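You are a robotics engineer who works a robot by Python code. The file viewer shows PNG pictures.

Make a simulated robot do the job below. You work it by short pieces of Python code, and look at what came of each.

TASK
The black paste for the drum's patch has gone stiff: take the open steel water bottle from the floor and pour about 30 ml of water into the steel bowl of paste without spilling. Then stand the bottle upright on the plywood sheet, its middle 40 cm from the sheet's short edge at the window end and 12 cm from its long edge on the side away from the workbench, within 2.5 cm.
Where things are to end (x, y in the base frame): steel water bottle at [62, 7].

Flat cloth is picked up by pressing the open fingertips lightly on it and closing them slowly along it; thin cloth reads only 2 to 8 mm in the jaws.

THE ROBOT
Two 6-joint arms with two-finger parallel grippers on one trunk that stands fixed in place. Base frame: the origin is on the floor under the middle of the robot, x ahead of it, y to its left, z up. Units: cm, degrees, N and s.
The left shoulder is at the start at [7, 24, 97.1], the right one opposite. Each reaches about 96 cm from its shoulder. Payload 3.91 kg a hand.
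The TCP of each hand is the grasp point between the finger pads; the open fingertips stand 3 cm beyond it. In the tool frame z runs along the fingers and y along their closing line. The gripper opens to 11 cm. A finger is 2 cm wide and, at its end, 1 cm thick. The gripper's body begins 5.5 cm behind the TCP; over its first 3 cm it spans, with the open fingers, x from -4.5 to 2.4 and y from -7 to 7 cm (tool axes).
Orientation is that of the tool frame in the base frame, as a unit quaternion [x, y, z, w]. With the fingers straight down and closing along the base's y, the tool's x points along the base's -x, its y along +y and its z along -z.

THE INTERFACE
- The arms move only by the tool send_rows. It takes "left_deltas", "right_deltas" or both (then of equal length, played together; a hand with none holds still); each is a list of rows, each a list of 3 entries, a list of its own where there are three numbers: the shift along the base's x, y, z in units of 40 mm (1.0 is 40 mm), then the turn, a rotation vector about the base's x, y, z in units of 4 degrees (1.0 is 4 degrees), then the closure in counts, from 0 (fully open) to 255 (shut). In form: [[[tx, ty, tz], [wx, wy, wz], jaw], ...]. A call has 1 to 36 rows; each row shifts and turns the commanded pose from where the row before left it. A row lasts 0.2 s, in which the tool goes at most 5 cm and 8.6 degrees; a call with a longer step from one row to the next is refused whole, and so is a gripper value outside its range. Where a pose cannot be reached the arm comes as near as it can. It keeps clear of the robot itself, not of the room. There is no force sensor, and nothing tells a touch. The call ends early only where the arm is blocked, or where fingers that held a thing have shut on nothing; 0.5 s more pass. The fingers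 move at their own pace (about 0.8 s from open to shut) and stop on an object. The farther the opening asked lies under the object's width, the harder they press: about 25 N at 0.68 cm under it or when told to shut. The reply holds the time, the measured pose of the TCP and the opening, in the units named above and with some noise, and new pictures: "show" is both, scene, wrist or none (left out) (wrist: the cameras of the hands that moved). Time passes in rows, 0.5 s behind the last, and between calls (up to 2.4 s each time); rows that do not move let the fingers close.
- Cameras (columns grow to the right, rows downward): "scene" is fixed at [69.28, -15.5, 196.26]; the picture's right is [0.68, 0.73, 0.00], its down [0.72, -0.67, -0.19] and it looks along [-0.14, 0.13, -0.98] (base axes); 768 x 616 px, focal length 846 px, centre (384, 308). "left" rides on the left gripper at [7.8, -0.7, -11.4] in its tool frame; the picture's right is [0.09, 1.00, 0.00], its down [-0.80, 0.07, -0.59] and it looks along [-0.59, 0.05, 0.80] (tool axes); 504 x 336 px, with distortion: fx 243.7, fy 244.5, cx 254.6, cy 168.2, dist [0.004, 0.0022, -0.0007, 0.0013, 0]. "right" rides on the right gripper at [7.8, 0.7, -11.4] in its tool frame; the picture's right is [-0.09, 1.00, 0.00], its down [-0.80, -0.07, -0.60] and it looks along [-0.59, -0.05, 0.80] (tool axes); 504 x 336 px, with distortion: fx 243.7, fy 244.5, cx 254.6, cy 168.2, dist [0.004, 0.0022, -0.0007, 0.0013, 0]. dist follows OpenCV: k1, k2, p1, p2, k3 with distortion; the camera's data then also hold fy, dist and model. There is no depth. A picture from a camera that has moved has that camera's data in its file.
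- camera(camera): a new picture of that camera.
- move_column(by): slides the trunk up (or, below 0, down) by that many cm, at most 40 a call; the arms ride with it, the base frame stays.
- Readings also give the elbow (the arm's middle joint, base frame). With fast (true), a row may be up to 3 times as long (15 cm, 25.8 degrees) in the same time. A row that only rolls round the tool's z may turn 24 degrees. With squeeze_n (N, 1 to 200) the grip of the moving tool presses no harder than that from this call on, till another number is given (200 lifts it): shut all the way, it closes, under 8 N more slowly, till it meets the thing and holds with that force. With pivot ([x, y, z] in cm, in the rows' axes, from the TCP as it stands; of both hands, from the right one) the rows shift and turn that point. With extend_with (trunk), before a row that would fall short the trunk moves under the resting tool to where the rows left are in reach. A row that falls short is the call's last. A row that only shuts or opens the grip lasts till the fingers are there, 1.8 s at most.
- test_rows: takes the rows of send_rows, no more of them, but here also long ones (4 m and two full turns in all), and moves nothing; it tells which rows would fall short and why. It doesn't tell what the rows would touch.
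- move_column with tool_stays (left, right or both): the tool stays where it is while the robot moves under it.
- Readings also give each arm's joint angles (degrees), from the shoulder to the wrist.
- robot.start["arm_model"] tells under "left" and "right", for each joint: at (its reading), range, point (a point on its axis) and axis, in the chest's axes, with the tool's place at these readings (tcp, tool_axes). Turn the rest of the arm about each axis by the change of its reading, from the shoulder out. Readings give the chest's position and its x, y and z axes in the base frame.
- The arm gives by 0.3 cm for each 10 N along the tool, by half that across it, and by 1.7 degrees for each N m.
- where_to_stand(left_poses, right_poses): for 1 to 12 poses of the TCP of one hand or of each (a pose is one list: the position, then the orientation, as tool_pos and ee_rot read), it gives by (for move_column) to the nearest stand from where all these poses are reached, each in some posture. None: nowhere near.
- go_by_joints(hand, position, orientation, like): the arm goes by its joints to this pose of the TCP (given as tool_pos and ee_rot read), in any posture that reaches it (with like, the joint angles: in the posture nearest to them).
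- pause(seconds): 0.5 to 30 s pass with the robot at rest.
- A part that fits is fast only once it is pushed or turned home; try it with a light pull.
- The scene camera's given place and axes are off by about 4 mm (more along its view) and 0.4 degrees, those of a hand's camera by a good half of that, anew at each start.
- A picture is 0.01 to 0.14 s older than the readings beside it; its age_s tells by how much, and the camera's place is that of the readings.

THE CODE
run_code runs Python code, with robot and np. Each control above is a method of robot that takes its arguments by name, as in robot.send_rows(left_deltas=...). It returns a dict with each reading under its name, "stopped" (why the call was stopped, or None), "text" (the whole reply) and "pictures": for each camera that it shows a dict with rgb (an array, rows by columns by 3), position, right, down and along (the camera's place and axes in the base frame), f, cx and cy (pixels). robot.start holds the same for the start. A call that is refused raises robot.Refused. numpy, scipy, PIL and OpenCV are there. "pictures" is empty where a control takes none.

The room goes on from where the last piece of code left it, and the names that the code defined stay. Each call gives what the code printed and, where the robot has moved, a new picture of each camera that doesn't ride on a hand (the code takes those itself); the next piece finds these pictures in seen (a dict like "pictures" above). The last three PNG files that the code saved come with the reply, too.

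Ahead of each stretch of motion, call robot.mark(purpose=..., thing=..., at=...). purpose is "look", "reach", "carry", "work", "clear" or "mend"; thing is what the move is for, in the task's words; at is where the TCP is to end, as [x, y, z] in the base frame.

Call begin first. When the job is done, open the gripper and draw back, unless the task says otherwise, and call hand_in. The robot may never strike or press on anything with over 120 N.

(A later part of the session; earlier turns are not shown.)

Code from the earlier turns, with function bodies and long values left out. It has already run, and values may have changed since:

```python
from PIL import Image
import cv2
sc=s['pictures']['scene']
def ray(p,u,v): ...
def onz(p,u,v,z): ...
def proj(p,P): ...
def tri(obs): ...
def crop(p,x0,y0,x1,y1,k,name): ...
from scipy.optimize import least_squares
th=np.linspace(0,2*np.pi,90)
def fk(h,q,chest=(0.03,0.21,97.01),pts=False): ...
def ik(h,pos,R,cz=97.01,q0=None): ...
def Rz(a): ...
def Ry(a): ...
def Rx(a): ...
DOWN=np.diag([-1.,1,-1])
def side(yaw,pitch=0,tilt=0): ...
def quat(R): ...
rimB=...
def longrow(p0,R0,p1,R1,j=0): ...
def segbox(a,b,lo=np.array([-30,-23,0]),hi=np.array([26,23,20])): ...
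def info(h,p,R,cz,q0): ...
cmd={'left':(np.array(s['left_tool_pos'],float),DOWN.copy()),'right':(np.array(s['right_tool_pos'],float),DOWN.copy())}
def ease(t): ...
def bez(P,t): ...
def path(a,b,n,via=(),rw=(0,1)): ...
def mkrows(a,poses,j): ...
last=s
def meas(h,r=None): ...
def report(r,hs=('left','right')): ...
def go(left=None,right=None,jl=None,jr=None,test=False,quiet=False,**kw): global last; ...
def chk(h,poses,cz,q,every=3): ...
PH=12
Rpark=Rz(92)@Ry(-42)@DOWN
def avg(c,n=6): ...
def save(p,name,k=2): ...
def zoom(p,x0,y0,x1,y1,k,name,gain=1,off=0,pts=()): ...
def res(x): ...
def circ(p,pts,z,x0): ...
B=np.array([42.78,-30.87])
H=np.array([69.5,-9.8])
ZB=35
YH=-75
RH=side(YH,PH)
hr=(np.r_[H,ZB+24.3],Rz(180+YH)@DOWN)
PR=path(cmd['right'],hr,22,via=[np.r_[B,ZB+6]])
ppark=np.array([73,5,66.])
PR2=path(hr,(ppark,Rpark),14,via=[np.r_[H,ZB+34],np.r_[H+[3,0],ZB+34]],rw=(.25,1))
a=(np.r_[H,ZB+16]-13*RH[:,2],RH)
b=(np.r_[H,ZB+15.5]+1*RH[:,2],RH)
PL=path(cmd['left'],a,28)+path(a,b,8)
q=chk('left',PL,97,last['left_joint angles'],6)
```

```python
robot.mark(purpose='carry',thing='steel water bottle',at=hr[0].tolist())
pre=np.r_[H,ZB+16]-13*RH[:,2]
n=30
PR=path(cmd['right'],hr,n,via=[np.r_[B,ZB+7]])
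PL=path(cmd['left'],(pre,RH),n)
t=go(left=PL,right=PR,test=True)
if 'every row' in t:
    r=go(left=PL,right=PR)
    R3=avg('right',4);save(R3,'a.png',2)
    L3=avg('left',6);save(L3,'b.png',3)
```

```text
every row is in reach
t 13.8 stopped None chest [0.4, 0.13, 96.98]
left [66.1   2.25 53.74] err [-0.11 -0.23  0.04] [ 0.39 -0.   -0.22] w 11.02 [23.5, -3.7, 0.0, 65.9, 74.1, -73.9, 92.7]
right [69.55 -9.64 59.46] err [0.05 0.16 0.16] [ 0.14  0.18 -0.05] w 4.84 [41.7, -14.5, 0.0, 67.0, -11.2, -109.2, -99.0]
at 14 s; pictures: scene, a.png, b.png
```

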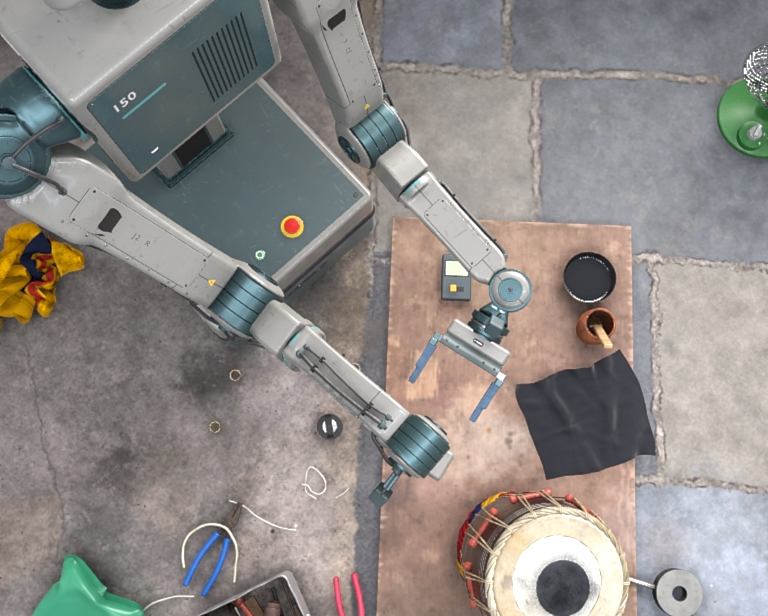

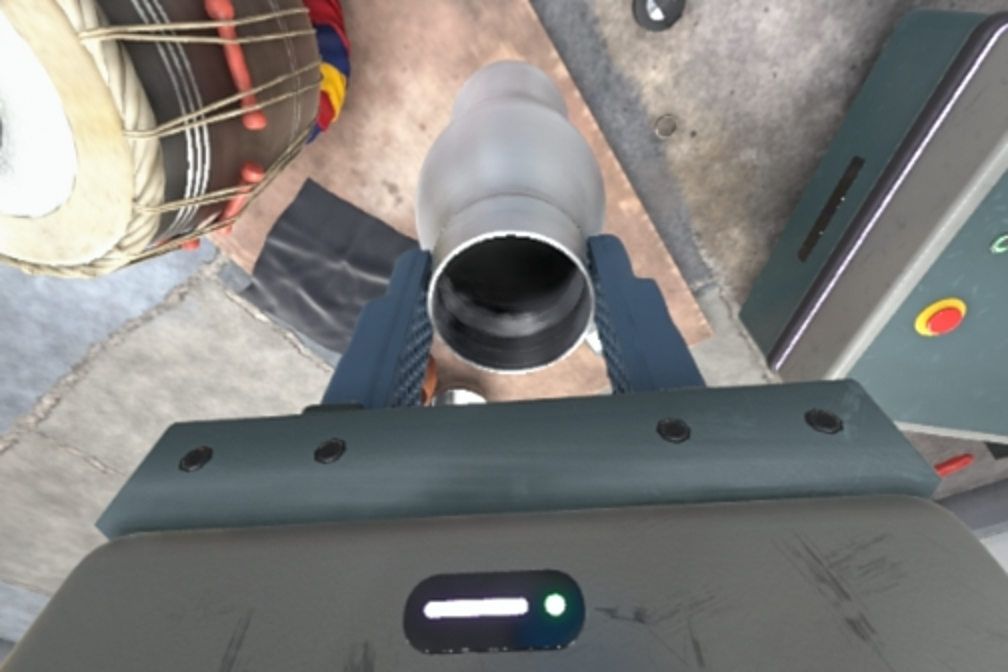

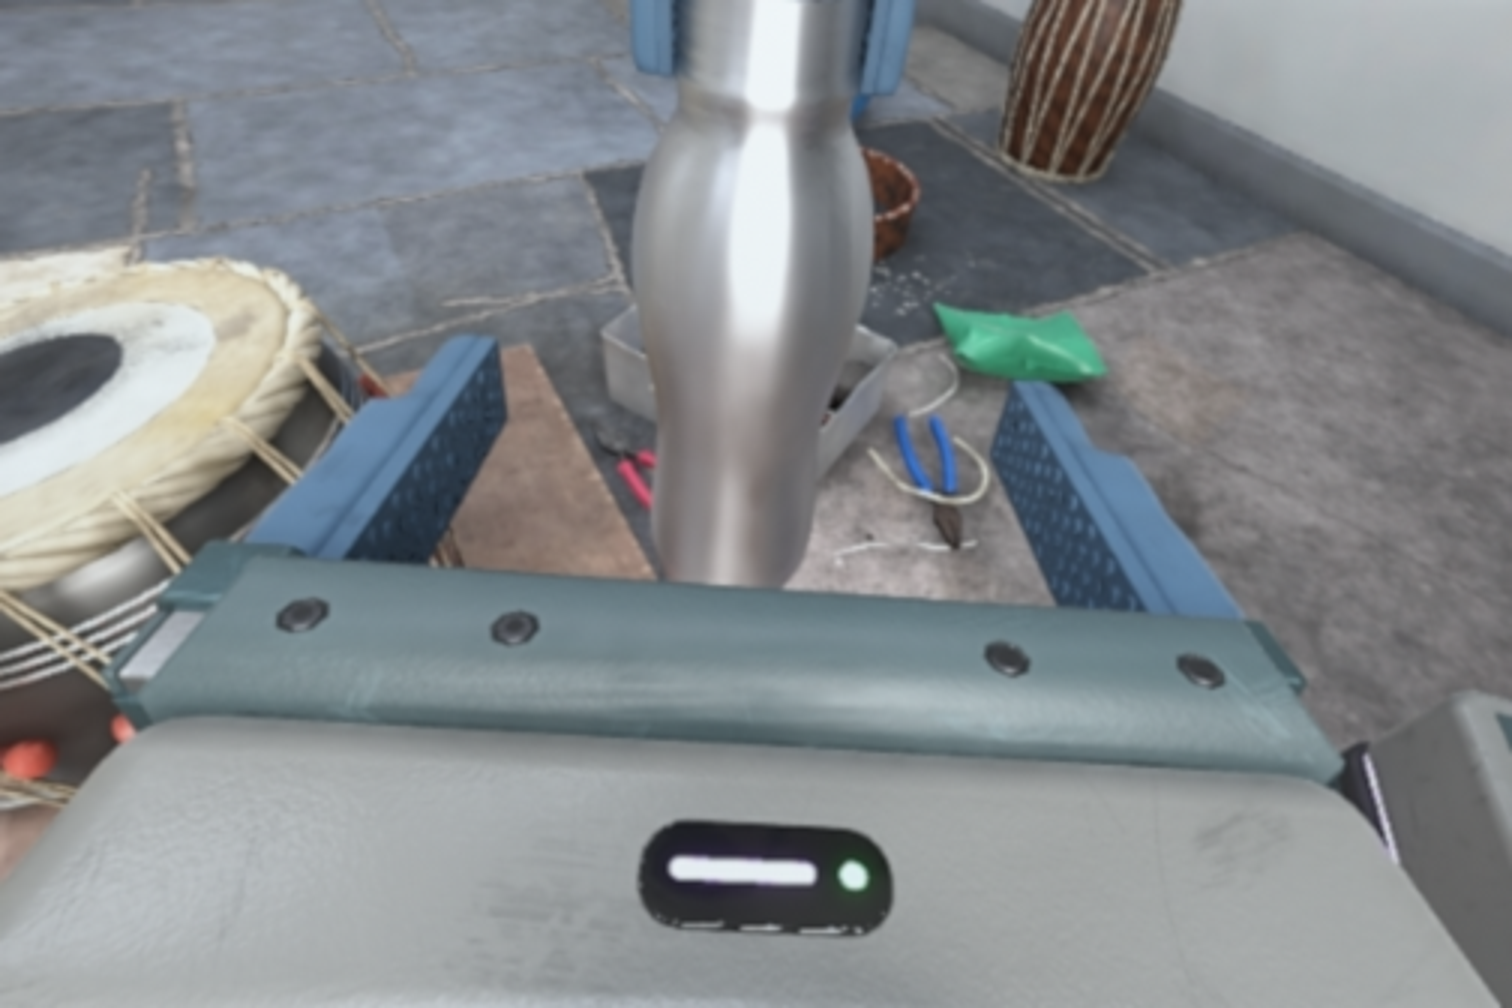

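```python
pR,RR=meas('right')
rim3=np.array([(428,300),(445,256),(480,236),(520,233),(565,252),(594,300),(580,340),(550,363),(510,371),(470,363),(440,338)])/2
cc=circ(R3,rim3,pR[2]-.43,[69,-9,2]);print(cc,pR)
A0=np.r_[cc[:2],pR[2]-24.46]
lat=RH[:,1]
def rect(p,O,eu,ev,ur,vr,st):
    U,V=np.meshgrid(np.arange(ur[0],ur[1],st),np.arange(vr[1],vr[0],-st))
    uv=proj(p,O+U.reshape(-1,1)*eu+V.reshape(-1,1)*ev).reshape(U.shape+(2,)).astype(np.float32)-.5
    return cv2.remap(p['f32'],uv[...,0],uv[...,1],cv2.INTER_CUBIC)
im=np.clip(rect(L3,A0,lat,np.array([0,0,1.]),(-7,7),(-1,24),.025),0,255).astype(np.uint8)
for z in range(0,24,2):
    cv2.putText(im,str(z),(0,int((24-z)*40)),0,.5,(255,0,0));cv2.line(im,(20,int((24-z)*40)),(60,int((24-z)*40)),(255,0,0))
    for x in(-4,-3,0,3,4): cv2.circle(im,(int((x+7)*40),int((24-z)*40)),1,(255,0,0),-1)
Image.fromarray(im).save('a.png')
zoom(L3,195,0,310,200,6,'b.png',1.3,20)
```

```text
[69.57545739 -9.7600193   2.390729  ] [69.55 -9.64 59.46]
at 14 s; pictures: a.png, b.png
```

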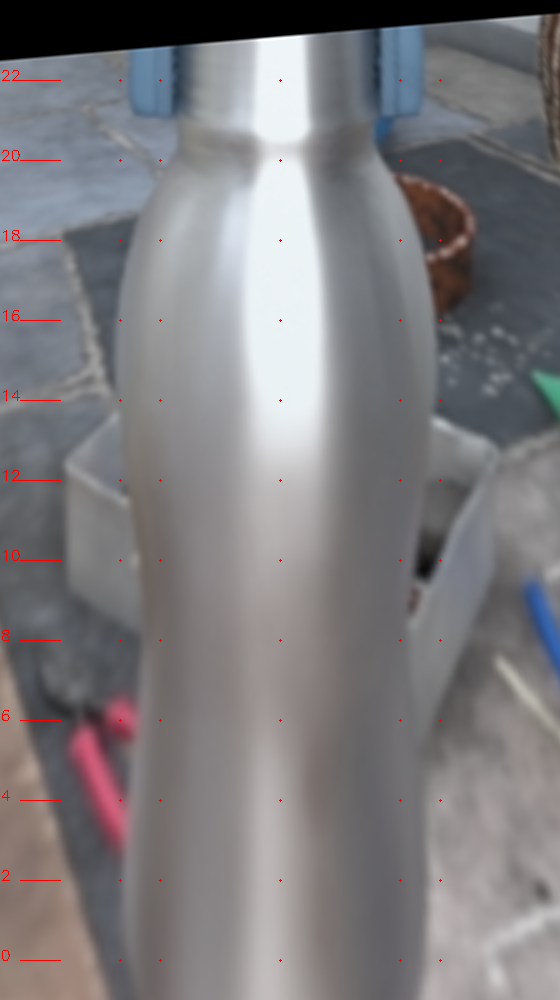

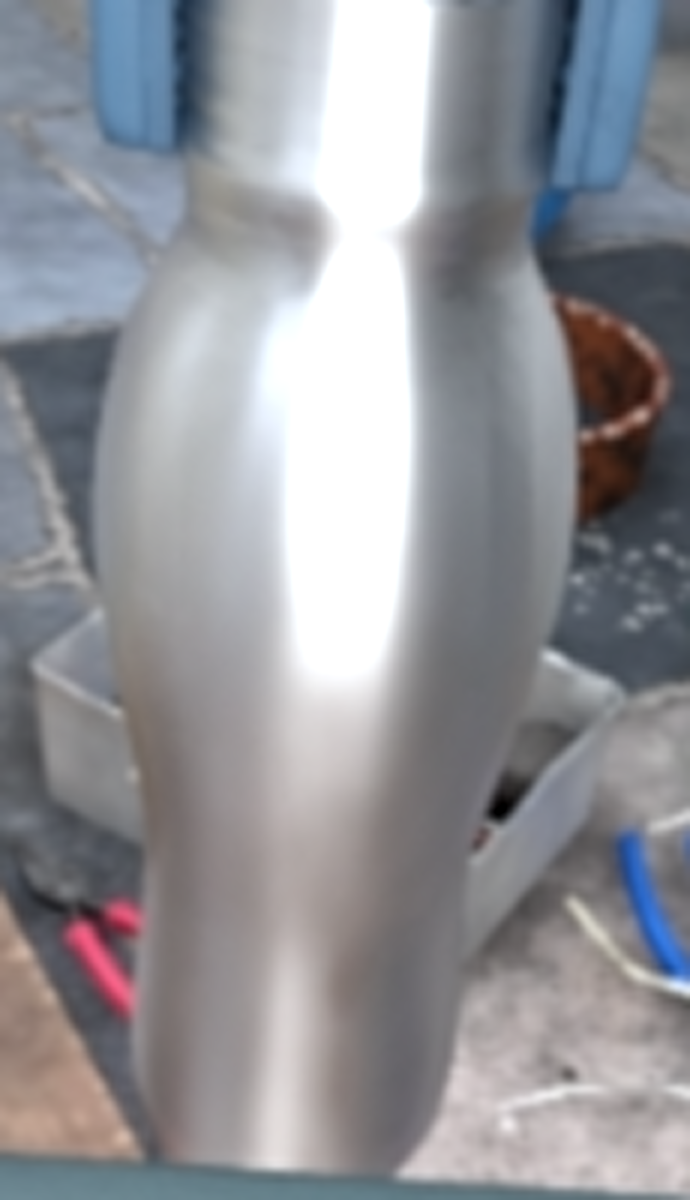

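```python
from scipy.interpolate import PchipInterpolator
Ls=np.array([(184,160),(187,200),(184,222),(160,260),(128,320),(106,390),(94,470),(95,550),(106,630),(122,710),(136,790),(144,870),(140,950),(133,1030),(138,1100),(158,1155)],float)
Rs=np.array([(545,185),(533,215),(531,250),(550,295),(570,350),(579,430),(577,510),(562,590),(538,660),(510,740),(482,810),(468,870),(464,950),(458,1030),(445,1100),(403,1168)],float)
def dens(S):
    v=np.linspace(S[0,1],S[-1,1],200);return np.c_[PchipInterpolator(S[:,1],S[:,0])(v)/6+195,v/6]
prof=[]
for z in np.arange(0,21.6,.5):
    d=[min(np.linalg.norm(onz(L3,u,v,A0[2]+z)[:2]-A0[:2]) for u,v in dens(S)) for S in(Ls,Rs)]
    prof.append((z,np.mean(d),(d[1]-d[0])/2))
prof=np.array(prof);print(prof.round(2).tolist())
zz=np.arange(.2,24,.05)+.025
rin=np.interp(zz,np.r_[prof[:,0],22,24],np.r_[prof[:,1],2.46,2.46])-.1
rin=np.minimum(rin,np.interp(zz,[0,1,2],[3.3,3.6,9]))
def vol(th,head=0):
    t=np.radians(th);lev=24*np.cos(t)-rin[-1]*np.sin(t)+head
    c=np.clip((lev-zz*np.cos(t))/np.sin(t)/rin,-1,1)
    return np.sum(rin**2*(np.pi-np.arccos(c)+c*np.sqrt(1-c*c)))*.05
print('cap',np.sum(np.pi*rin**2)*.05,[(h,round(np.sum(np.pi*rin[zz<h]**2)*.05)) for h in(8.5,9,9.3,10)])
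print([(t,round(vol(t))) for t in range(70,91)])
```

```text
[[0.0, 3.45, -0.21], [0.5, 3.58, -0.19], [1.0, 3.68, -0.15], [1.5, 3.74, -0.1], [2.0, 3.76, -0.1], [2.5, 3.76, -0.1], [3.0, 3.74, -0.1], [3.5, 3.71, -0.09], [4.0, 3.67, -0.08], [4.5, 3.62, -0.08], [5.0, 3.57, -0.07], [5.5, 3.53, -0.08], [6.0, 3.49, -0.08], [6.5, 3.44, -0.09], [7.0, 3.4, -0.1], [7.5, 3.36, -0.12], [8.0, 3.33, -0.13], [8.5, 3.31, -0.16], [9.0, 3.31, -0.17], [9.5, 3.33, -0.18], [10.0, 3.36, -0.19], [10.5, 3.4, -0.19], [11.0, 3.45, -0.18], [11.5, 3.52, -0.17], [12.0, 3.59, -0.15], [12.5, 3.65, -0.15], [13.0, 3.71, -0.15], [13.5, 3.77, -0.16], [14.0, 3.83, -0.16], [14.5, 3.88, -0.15], [15.0, 3.93, -0.14], [15.5, 3.94, -0.12], [16.0, 3.94, -0.11], [16.5, 3.91, -0.11], [17.0, 3.84, -0.12], [17.5, 3.74, -0.11], [18.0, 3.62, -0.09], [18.5, 3.45, -0.08], [19.0, 3.24, -0.06], [19.5, 2.93, -0.07], [20.0, 2.58, -0.08], [20.5, 2.45, -0.09], [21.0, 2.44, -0.11], [21.5, 2.69, -0.14]]
cap 827.476364774519 [(8.5, 315), (9, 331), (9.3, 341), (10, 364)]
[(70, 629), (71, 616), (72, 602), (73, 585), (74, 566), (75, 544), (76, 518), (77, 490), (78, 459), (79, 427), (80, 394), (81, 360), (82, 326), (83, 293), (84, 259), (85, 227), (86, 195), (87, 164), (88, 134), (89, 106), (90, 80)]
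at 14 s; pictures: none, as the robot has not moved
```

```python
p,R=meas('left')
tp=proj(L3,[p+R@np.array(a) for a in[(1,5.5,3),(-1,5.5,3),(1,-5.5,3),(-1,-5.5,3)]])*3;print(tp.round(0))
du=(np.mean([1013,992,497,507])-tp[:,0].mean())/3;print('du',du)
G=A0+[0,0,15.7]-0.05*lat
Gc=G-(p-cmd['left'][0])*.7
print(G,Gc)
robot.mark(purpose='reach',thing='steel water bottle',at=G.tolist())
PL=path(cmd['left'],(Gc,RH),10)
t=go(left=PL,test=True)
if 'every row' in t:
    r=go(left=PL)
    L4=avg('left',2);save(L4,'b.png',2)
    R4=avg('right',2);save(R4,'a.png',2)
    print('TCP-G in tool',RH.T@(meas('left')[0]-G))
```

```text
[[1021.  374.]
 [ 996.  452.]
 [ 510.  333.]
 [ 520.  416.]]
du -3.153433326868632
[69.62375368 -9.74707835 50.7       ] [69.69996831 -9.58423428 50.67399639]
every row is in reach
t 16.2 stopped None chest [0.42, 0.09, 96.98]
left [69.61 -9.72 50.81] err [-0.09 -0.14  0.14] [0.14 0.15 0.26] w 11.02 [32.9, -13.4, 0.0, 43.9, 71.1, -63.4, 81.9]
TCP-G in tool [ 0.10141806  0.00627665 -0.05193633]
at 16 s; pictures: scene, b.png, a.png
```

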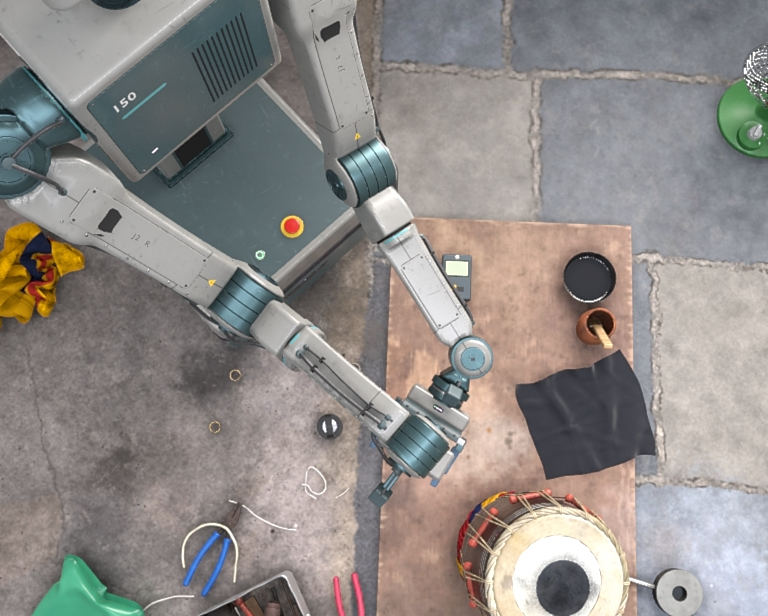

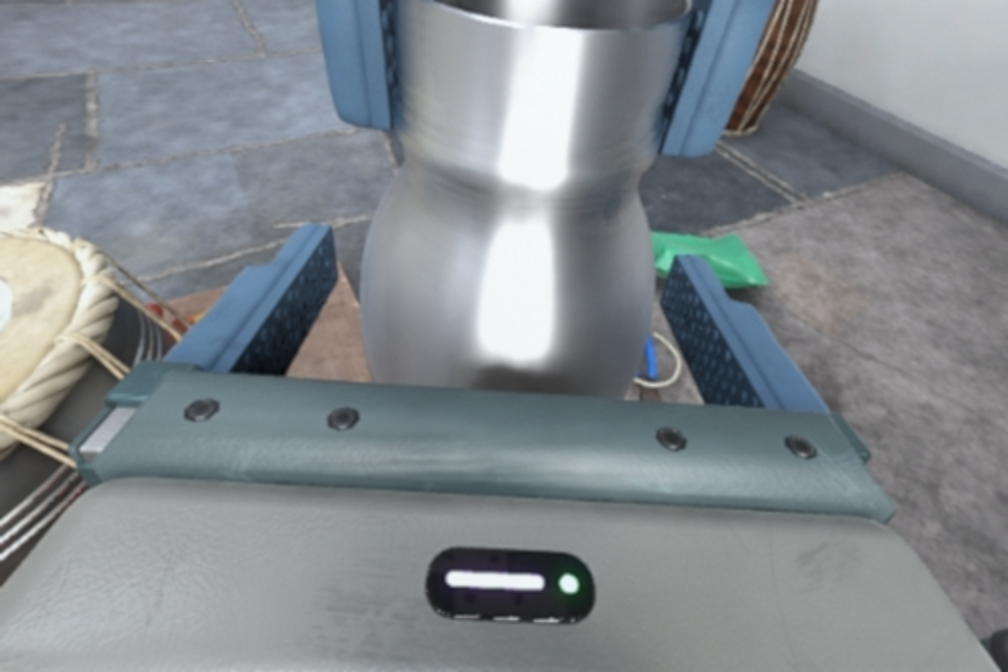

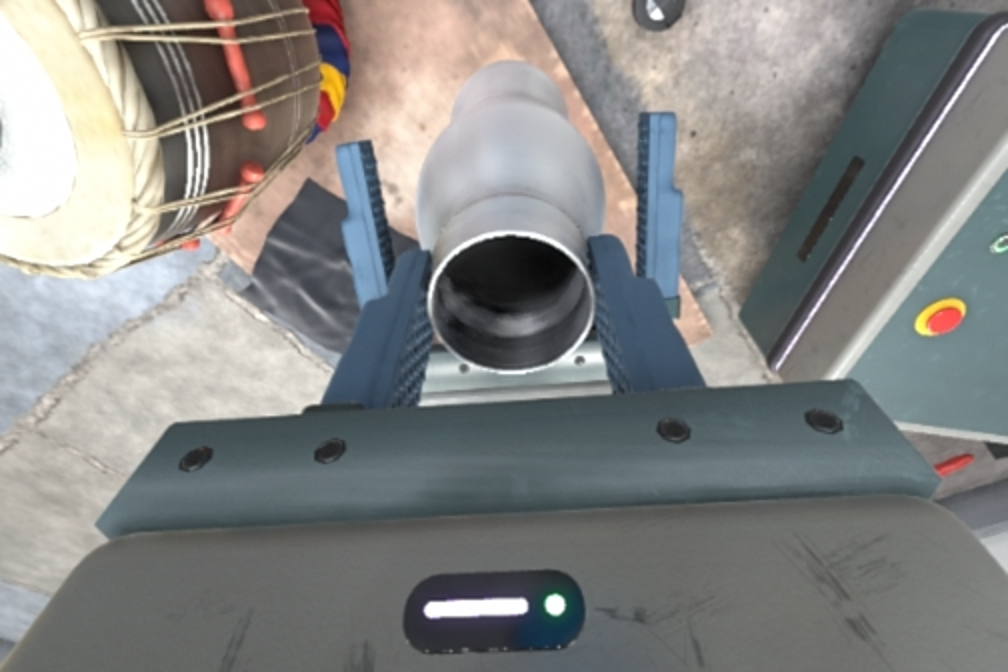

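```python
r=go(left=[cmd['left']]*2,jl=[255,255])
if 7.4<r['left_gripper_width']<8.2:
    L5=avg('left',2)
    robot.mark(purpose='clear',thing='steel water bottle',at=cmd['right'][0].tolist())
    r=go(right=[cmd['right']]*1,jr=[40])
    report(r)
    L6=avg('left',4);save(L6,'b.png',2)
    R6=avg('right',4);save(R6,'a.png',2)
```

```text
t 17.6 stopped None chest [0.42, 0.09, 96.98]
left [69.58 -9.68 50.84] err [-0.12 -0.1   0.17] [0.21 0.12 0.09] w 7.86 [32.8, -13.4, 0.0, 44.1, 70.9, -63.4, 82.2]
t 18.8 stopped None chest [0.42, 0.09, 96.98]
right [69.58 -9.6  59.44] err [0.08 0.2  0.14] [ 0.23  0.11 -0.05] w 9.28 [41.6, -14.5, 0.0, 67.1, -11.3, -109.1, -99.0]
t 18.8 stopped None chest [0.42, 0.09, 96.98]
left [69.57 -9.71 50.76] err [-0.13 -0.13  0.09] [0.18 0.34 0.12] w 7.86 [32.8, -13.4, 0.0, 43.9, 71.0, -63.4, 82.2]
right [69.58 -9.6  59.44] err [0.08 0.2  0.14] [ 0.23  0.11 -0.05] w 9.28 [41.6, -14.5, 0.0, 67.1, -11.3, -109.1, -99.0]
at 19 s; pictures: scene, b.png, a.png
```

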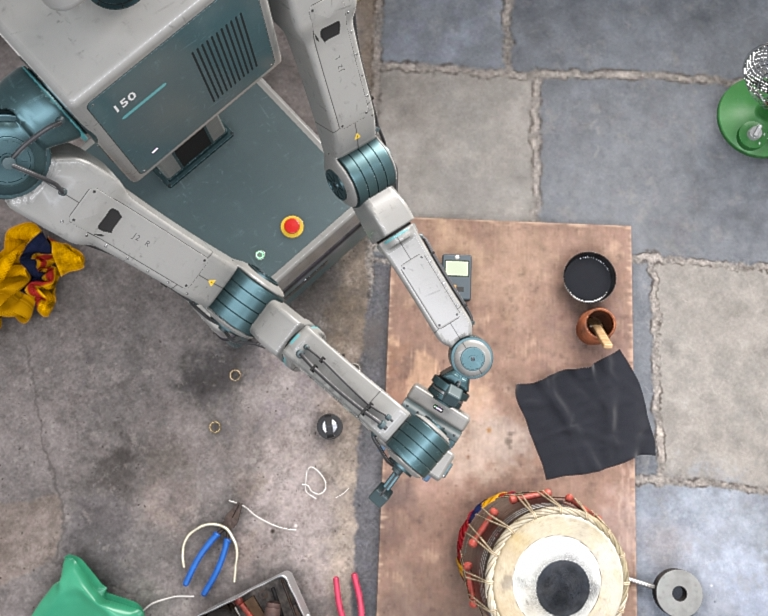

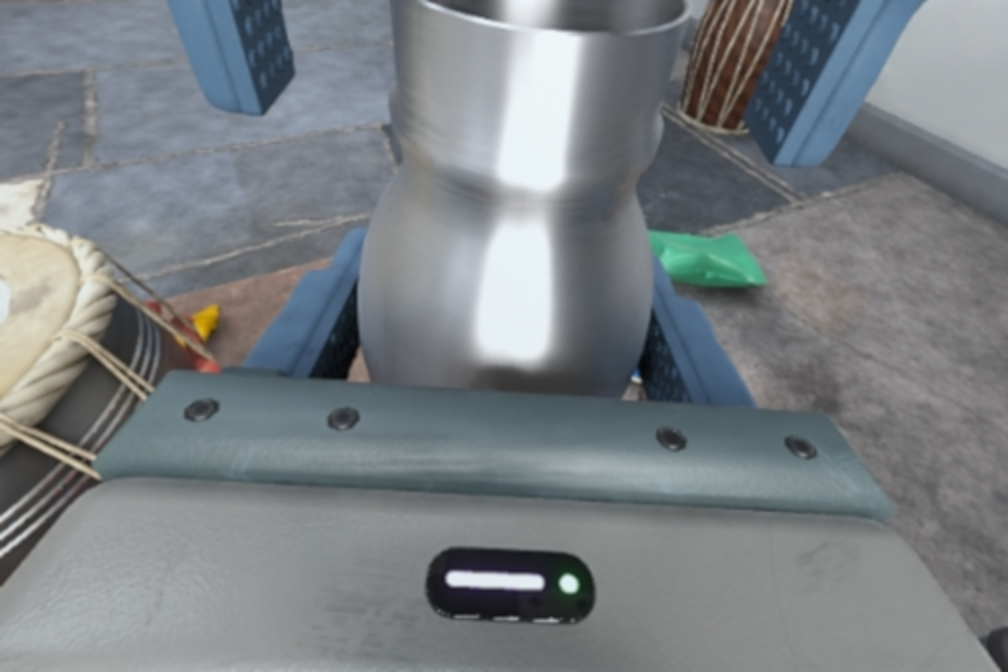

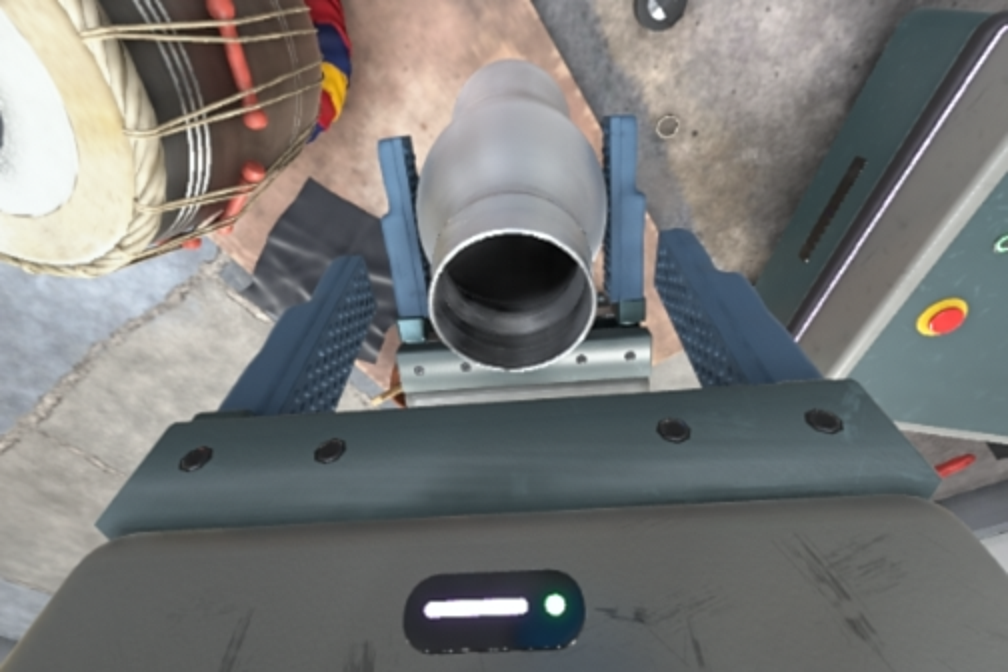

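```python
YP=-22
pL6,RL6=meas('left')
Rpark=Rz(92)@Ry(-50)@DOWN;ppark=np.array([73.5,6.8,66.5])
n=34
prep=np.array([73.7,60.2,64.])
PL=path(cmd['left'],(prep,side(YP,PH)),n,via=[cmd['left'][0]+30*np.array([np.cos(np.radians(105)),np.sin(np.radians(105)),0])],rw=(.2,1))
PR=[cmd['right']]*16+path(cmd['right'],(ppark,Rpark),n-16)
q=chk('left',PL,97,last['left_joint angles'],6);print(info('left',prep-[0,0,39],side(YP,PH),58,q))
q=chk('right',PR[16:],97,last['right_joint angles'],6);print(info('right',ppark-[0,0,39],Rpark,58,q))
t=go(left=PL,right=PR,test=True)
if 'every row' in t:
    robot.mark(purpose='carry',thing='steel water bottle',at=(prep-[0,0,39]).tolist())
    r=go(left=PL,right=PR,jr=[40]*16+list(np.linspace(40,0,n-16)))
    L7=avg('left',4);save(L7,'b.png',2)
    R7=avg('right',4);save(R7,'a.png',2)
```

```text
5 [69. -5. 51.] [ 30. -10.   0.  49.  73. -67.  84.] 0.0 elb [29. 17. 63.] base 42.6
  11 [67.  8. 52.] [ 23.   1.   0.  63.  80. -70.  90.] 0.0 elb [25. 25. 60.] base 39.7
  17 [67. 25. 55.] [ 18.  18.   0.  71.  93. -62.  96.] 0.0 elb [21. 37. 61.] base 42.7
  23 [70. 44. 59.] [ 19.  33.   0.  66. 106. -52.  99.] 0.0 elb [20. 46. 65.] base 50.9
  29 [73. 57. 63.] [ 27.  40.   0.  53. 110. -48.  98.] 0.0 elb [23. 50. 70.] base 56.9
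  33 [74. 60. 64.] [ 31.  40.   0.  49. 110. -48.  97.] 0.0 elb [25. 51. 71.] base 58.3
(array([ 31.,  40.,   0.,  49., 110., -48.,  97.]), np.float64(0.0), array([25., 51., 32.]), np.float64(30.4))
  5 [71. -5. 61.] [  45.  -14.    0.   62.    3. -108.  -91.] 0.0 elb [ 36. -14.  70.] base 51.4
  11 [72.  2. 65.] [ 49. -14.   0.  55.  28. -99. -80.] 0.0 elb [ 38. -14.  72.] base 53.9
  17 [74.  7. 66.] [ 51. -14.   0.  50.  40. -92. -76.] 0.0 elb [ 39. -14.  73.] base 54.9
(array([ 51., -14.,   0.,  50.,  40., -92., -76.]), np.float64(0.0), array([ 39., -14.,  34.]), np.float64(19.3))
every row is in reach
t 27.0 stopped None chest [0.49, 0.31, 97.09]
left [73.62 60.24 64.08] err [-0.08  0.04  0.08] [-0.19  0.02 -0.11] w 7.86 [29.7, 41.2, 0.0, 50.5, 110.6, -47.5, 98.3]
right [73.58  6.83 66.51] err [0.08 0.03 0.01] [0.05 0.03 0.25] w 10.83 [50.1, -14.4, 0.0, 51.9, 40.2, -92.9, -76.1]
at 27 s; pictures: scene, b.png, a.png
```

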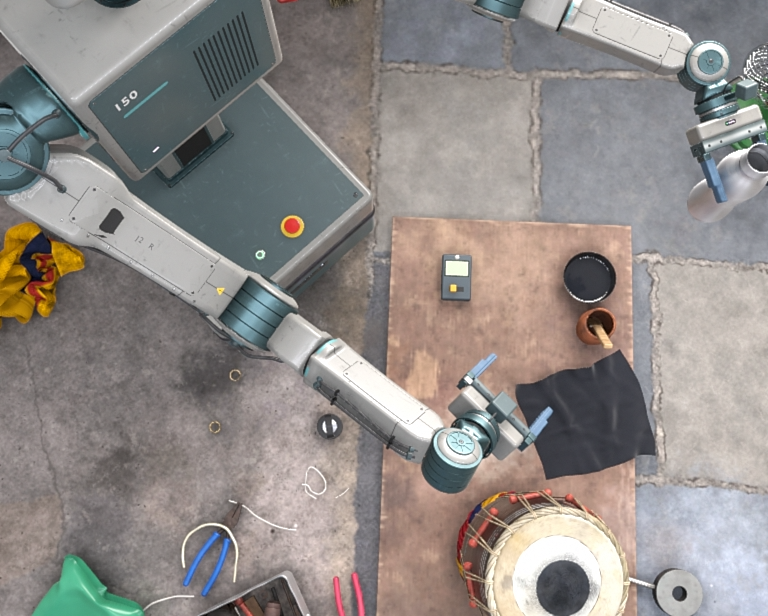

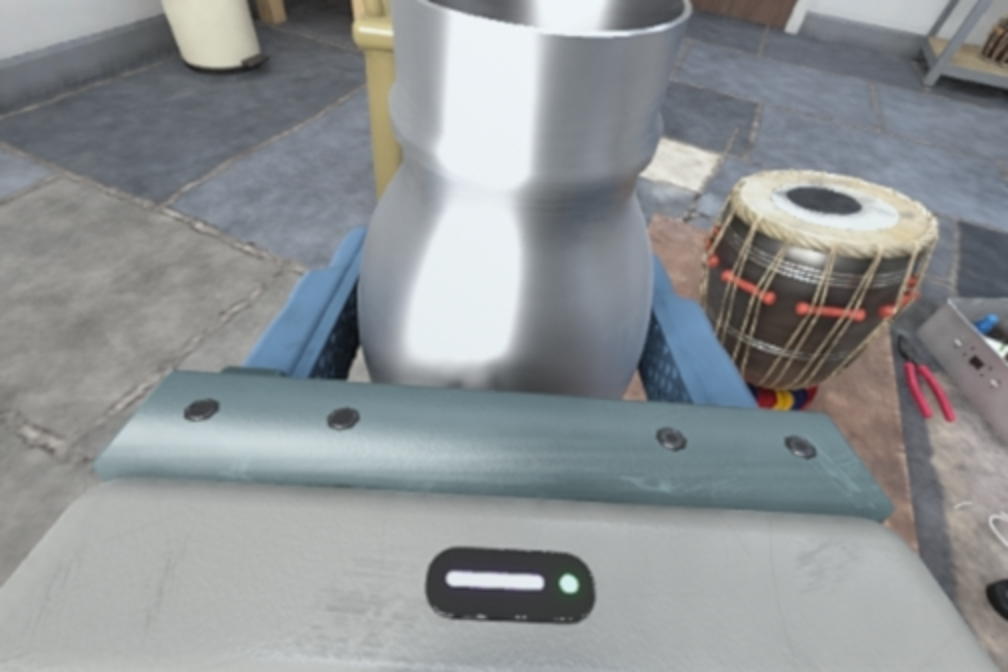

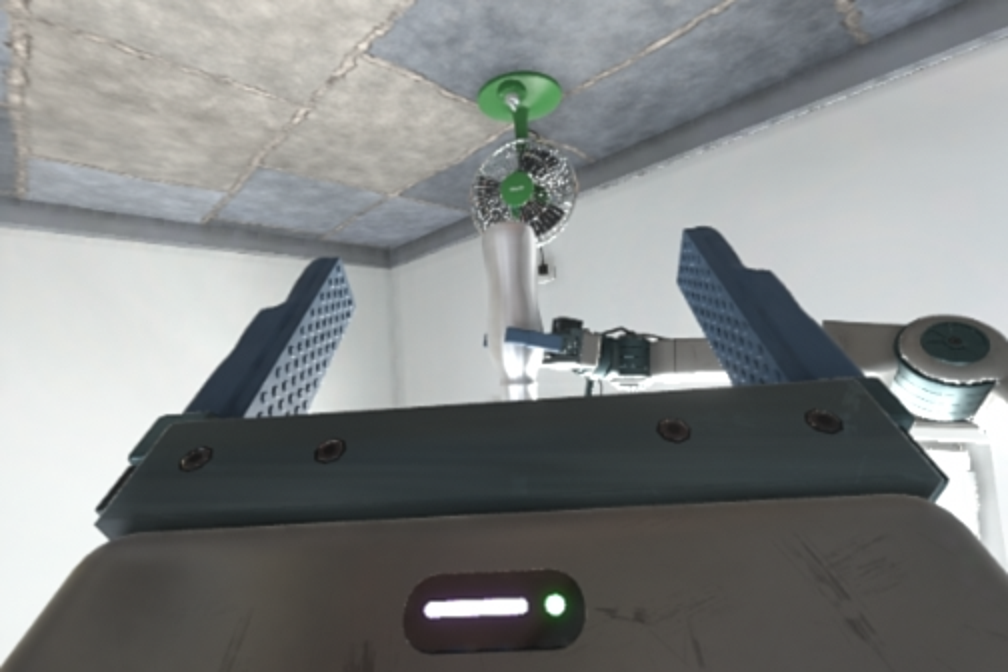

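```python
S7=avg('scene',12)
def column(by):
    global last
    r=robot.move_column(by=by);last=r
    for h in cmd: cmd[h]=(cmd[h][0]+[0,0,by],cmd[h][1])
    report(r)
column(-39)
L8=avg('left',4);save(L8,'b.png',2)
R8=avg('right',12);save(R8,'a.png',2)
u,v=proj(R8,[69.2,49,5])[0];print(u,v)
zoom(R8,int(u)-70,max(0,int(v)-35),int(u)+50,int(v)+45,10,'c.png')
```

```text
t 32.2 stopped None chest [0.27, 0.23, 58.04]
left [73.58 60.17 25.19] err [-0.12 -0.03  0.19] [-0.19  0.02 -0.11] w 7.86 [29.8, 41.2, 0.0, 50.6, 110.4, -47.5, 98.5]
right [73.5   6.74 27.64] err [ 0.   -0.06  0.14] [0.05 0.03 0.25] w 10.83 [50.3, -14.4, 0.0, 51.6, 40.2, -92.8, -76.2]
270.0871213704372 79.0175458986745
at 32 s; pictures: scene, b.png, a.png, c.png
```

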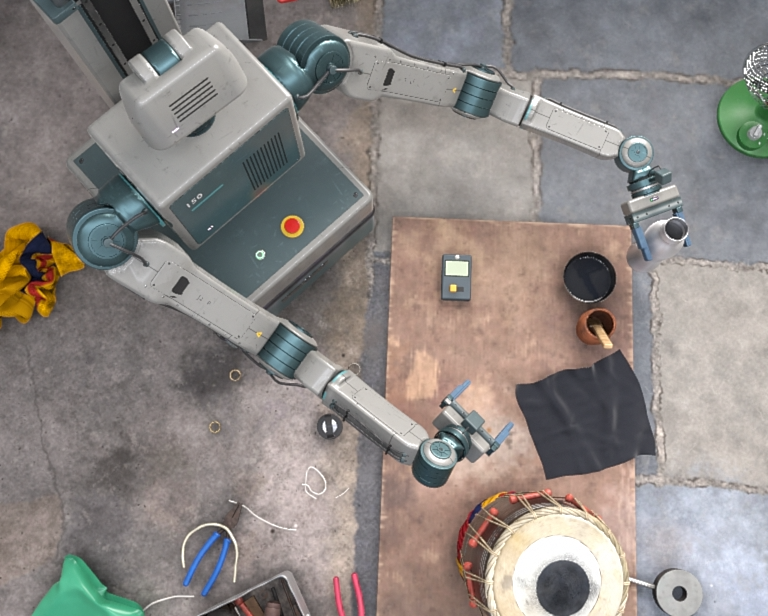

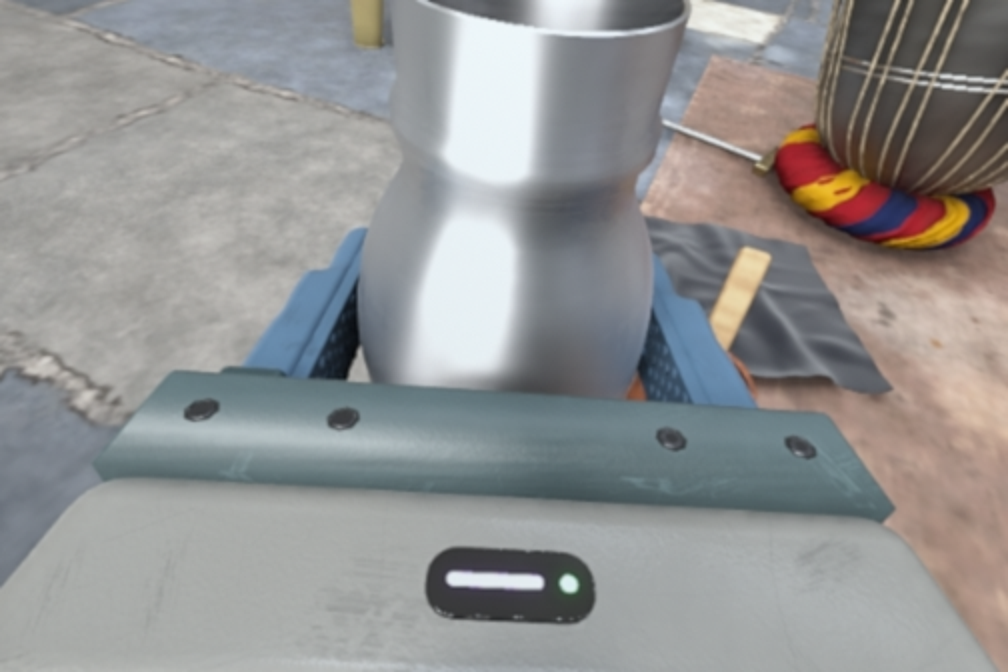

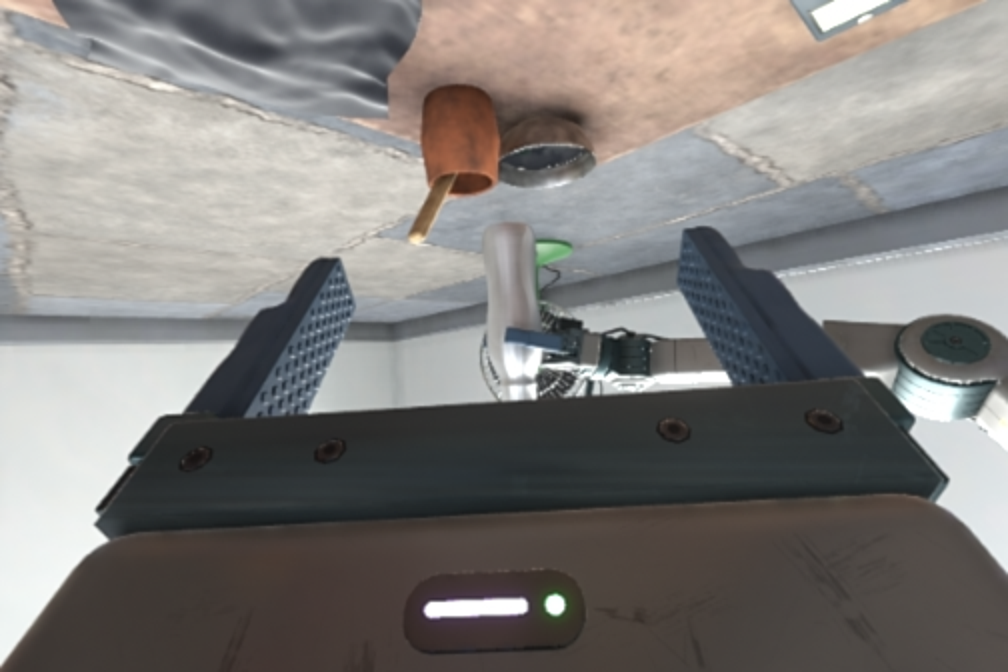

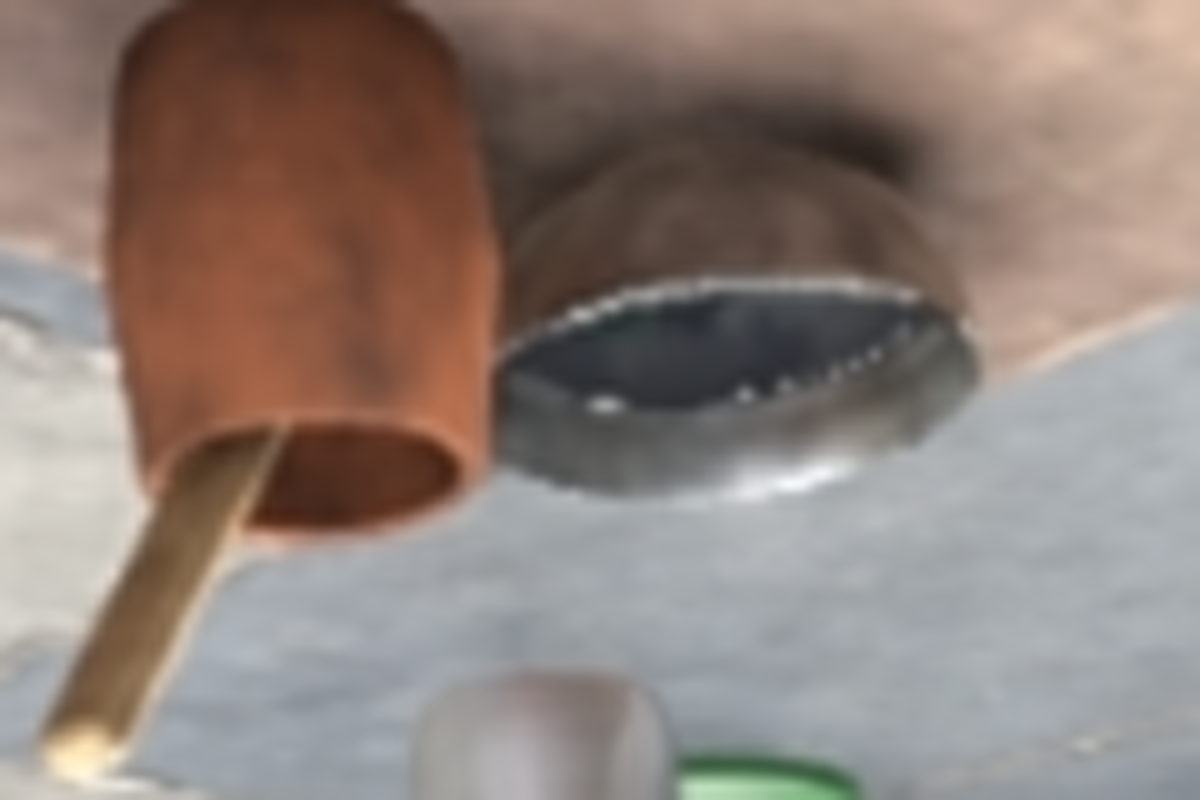

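```python
rimB8=np.array([(505,358),(580,315),(700,286),(820,283),(910,293),(965,325),(978,370),(938,428),(850,470),(740,495),(620,495),(530,473)])/10+[200,44]
def res(x):
    r=[]
    for p,pts,w in((R8,rimB8,.6),(sc,rimB,1)):
        for u,v in pts:
            q=onz(p,u,v,x[2]); r.append(w*(np.hypot(q[0]-x[0],q[1]-x[1])-x[3]))
    return r
f=least_squares(res,[69,49,6,6]);print(f.x,np.round(f.fun,2));bowl=f.x
for z in(2,2.5,3,3.5,4): print(z,[round(np.linalg.norm(onz(R8,200+u/10,44+v/10,z)[:2]-bowl[:2]),2) for u,v in[(680,412),(540,385),(850,375)]])
print('spatula tip',tri([(R8,208.5,119.5),(sc,608,346),(L8,378,126)]))
print('pot rim',tri([(R8,231,92),(sc,600.3,323.7)]))
print('meter corner',tri([(R8,408,20.5),(sc,471,255)]))
up_t=RL6.T@np.array([0,0,1.]);print(up_t)
p,R=meas('left')
pts=[]
for z,rr in[(1,3.7),(5,3.57),(9,3.31),(15.7,3.94),(20.5,2.45),(24,2.45)]:
    c=p+R@up_t*(z-15.8);pts+=list(proj(R8,c+rr*np.c_[np.cos(th),np.sin(th),0*th]))
zoom(R8,225,100,335,210,9,'a.png',pts=pts)
c=p+R@up_t*(24-15.8);pts=list(proj(L8,c+2.41*np.c_[np.cos(th),np.sin(th),0*th]))
zoom(L8,170,0,370,120,6,'b.png',pts=pts)
```

```text
[69.14014783 48.92803769  6.26807299  6.08040718] [-0.25 -0.1  -0.    0.04  0.22  0.18  0.1   0.15  0.13  0.1  -0.13 -0.31
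 -0.22 -0.14 -0.09 -0.07 -0.01  0.08  0.09  0.08  0.02  0.08  0.12 -0.01]
2 [np.float64(10.99), np.float64(9.29), np.float64(10.42)]
2.5 [np.float64(9.76), np.float64(8.23), np.float64(9.28)]
3 [np.float64(8.53), np.float64(7.2), np.float64(8.15)]
3.5 [np.float64(7.3), np.float64(6.24), np.float64(7.06)]
4 [np.float64(6.07), np.float64(5.36), np.float64(6.02)]
spatula tip (array([82.37525914, 38.0552325 , 16.25285944]), [np.float64(0.4010540864845504), np.float64(0.3788387261376765), np.float64(0.2900752593294058)])
pot rim (array([78.1145492 , 41.8557097 , 10.17066147]), [np.float64(0.2051963990954266), np.float64(0.20519639909545817)])
meter corner (array([46.57035488, 33.26223003,  3.55023068]), [np.float64(0.007683524646580671), np.float64(0.007683524646583956)])
[ 0.97718686  0.00498778 -0.2123228 ]
at 32 s; pictures: a.png, b.png
```

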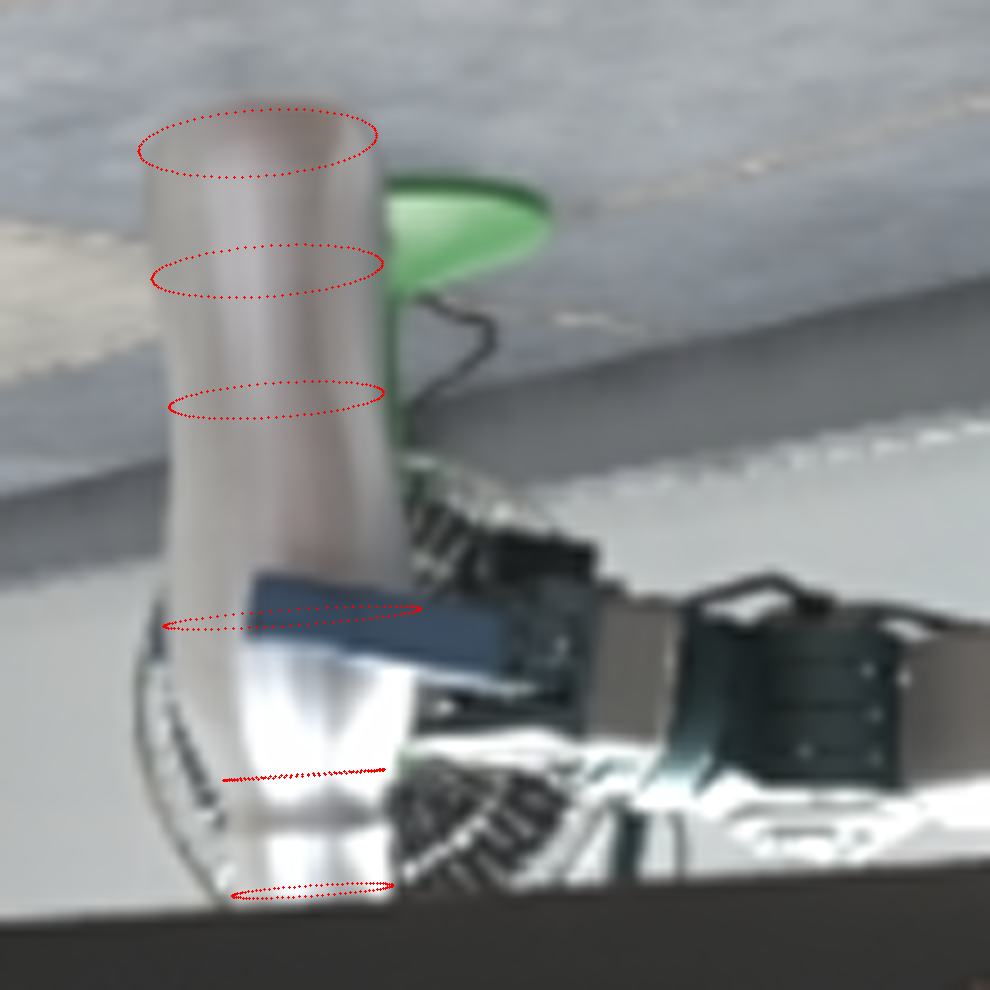

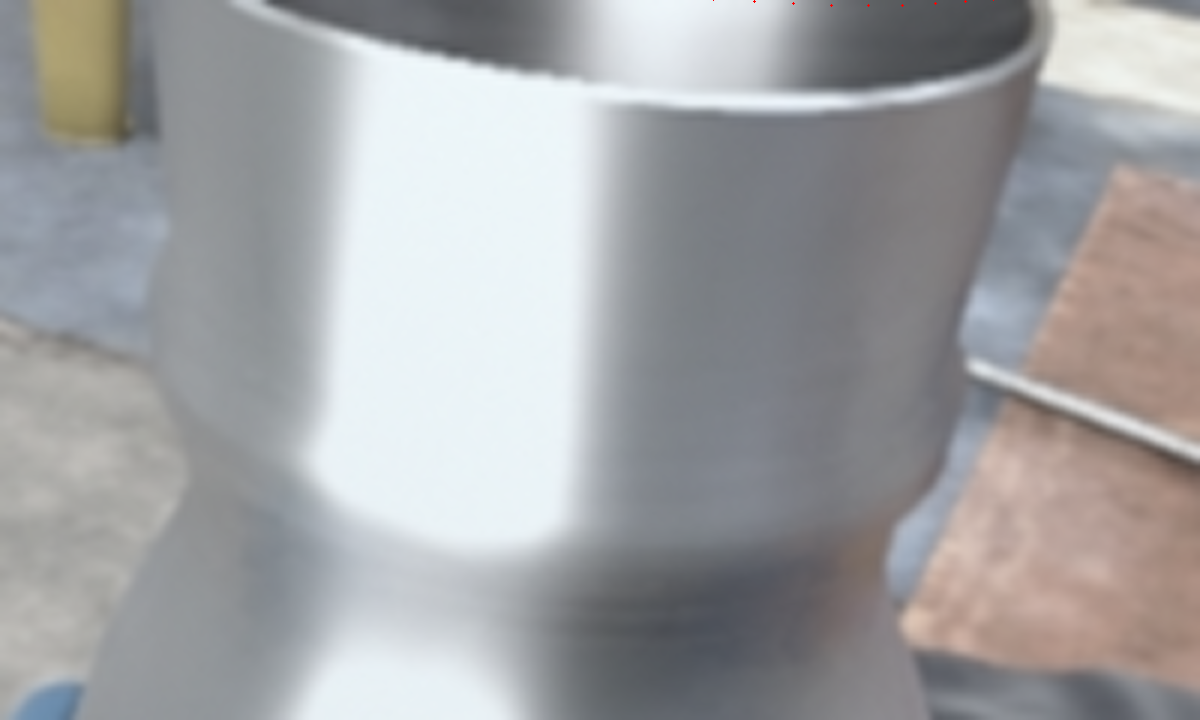

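```python
S8=avg('scene',12)
upn=np.array([np.cos(np.radians(PH)),0,-np.sin(np.radians(PH))]);fw=np.cross(upn,[0,1,0])
LIP=upn*8.0+np.array([0,2.4,0])
dirp=Rz(YP)@np.array([0,-1,0.])
BC=np.r_[bowl[:2],0]
lip0=cmd['left'][0]+cmd['left'][1]@LIP
off0=lip0-BC;print(off0@dirp,off0@np.cross(dirp,[0,0,1]),lip0)
fd=PchipInterpolator([0,30,60,76,80,95],[-off0@dirp,6,2.6,1.3,1.2,1.2])
fz=PchipInterpolator([0,30,60,70,76,80,82,95],[lip0[2],28.5,18.6,14.3,11.8,10.4,10.2,10.2])
def pour(t):
    R=side(YP,PH,t);return (BC-dirp*fd(t)+[0,0,fz(t)]-R@LIP,R)
body=[[x,y,z] for x in np.linspace(-4.5,2.6,6) for y in(-5.7,5.7) for z in np.linspace(-12,-5.5,5)]+[[x,y,z] for x in(-1,1) for y in(-5.7,5.7) for z in np.linspace(-5.5,3,6)]+[[x,y,z] for x in(6,10.5) for y in(-3.5,2) for z in(-10,-15)]
bot=[upn*(z-15.9)+rr*(np.cos(a)*np.array([0,1,0])+np.sin(a)*fw) for z,rr in list(prof[:-1,:2])+[(24,2.5)] for a in th[::5]]
PT=np.array(body+bot)
def clr(pose):
    W=pose[0]+PT@pose[1].T
    def cyl(c,r,z): return np.hypot(np.maximum(np.linalg.norm(W[:,:2]-c,axis=1)-r,0),np.maximum(W[:,2]-z,0)).min().round(1)
    return float(cyl(bowl[:2],6.15,6.3)),float(cyl([78.1,42.1],4.7,10.3)),float(W[:,2].min().round(1))
q=last['left_joint angles']
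for t in[0,15,30,45,60,70,76,80,82,85,88]:
    q,e,el,cl=info('left',*pour(t),58,q);print(t,pour(t)[0].round(1),clr(pour(t)),q,e)
n=32;PL=[pour(77*ease(i/n)) for i in range(1,n+1)]
t=go(left=PL,test=True)
```

```text
-9.759332148626674 -0.005269906909342686 [72.80094418 57.97475875 33.        ]
0 [73.7 60.2 25. ] (3.8, 10.2, 9.1) [ 31.  40.   0.  49. 110. -48.  97.] 0.0
15 [73.7 60.3 24.2] (6.9, 13.2, 7.9) [ 29.  40.   0.  50. 111. -44.  83.] 0.0
30 [73.7 60.1 22.8] (9.7, 12.1, 7.3) [ 27.  39.   0.  51. 113. -40.  65.] 0.0
45 [73.5 59.6 20.2] (9.3, 10.2, 6.6) [ 26.  37.   0.  49. 119. -37.  43.] 0.0
60 [73.2 58.9 16.7] (5.6, 8.5, 5.7) [ 26.  34.   0.  44. 129. -36.  15.] 0.0
70 [72.9 58.2 13.8] (2.7, 7.2, 5.1) [ 27.  32.   0.  38. 137. -39.  -5.] 0.0
76 [72.8 57.9 12.2] (1.2, 5.7, 5.0) [ 29.  31.   0.  33. 141. -41. -17.] 0.0
80 [72.7 57.7 11.4] (0.7, 5.1, 5.2) [ 30.  30.   0.  29. 143. -44. -24.] 0.0
82 [72.7 57.7 11.5] (0.8, 5.1, 5.4) [ 30.  30.   0.  29. 144. -44. -26.] 0.0
85 [72.7 57.6 11.9] (1.0, 5.1, 5.9) [ 29.  30.   0.  31. 144. -43. -29.] 0.0
88 [72.6 57.5 12.3] (1.2, 5.0, 6.5) [ 28.  30.   0.  32. 145. -43. -32.] 0.0
every row is in reach
at 32 s; pictures: scene
```

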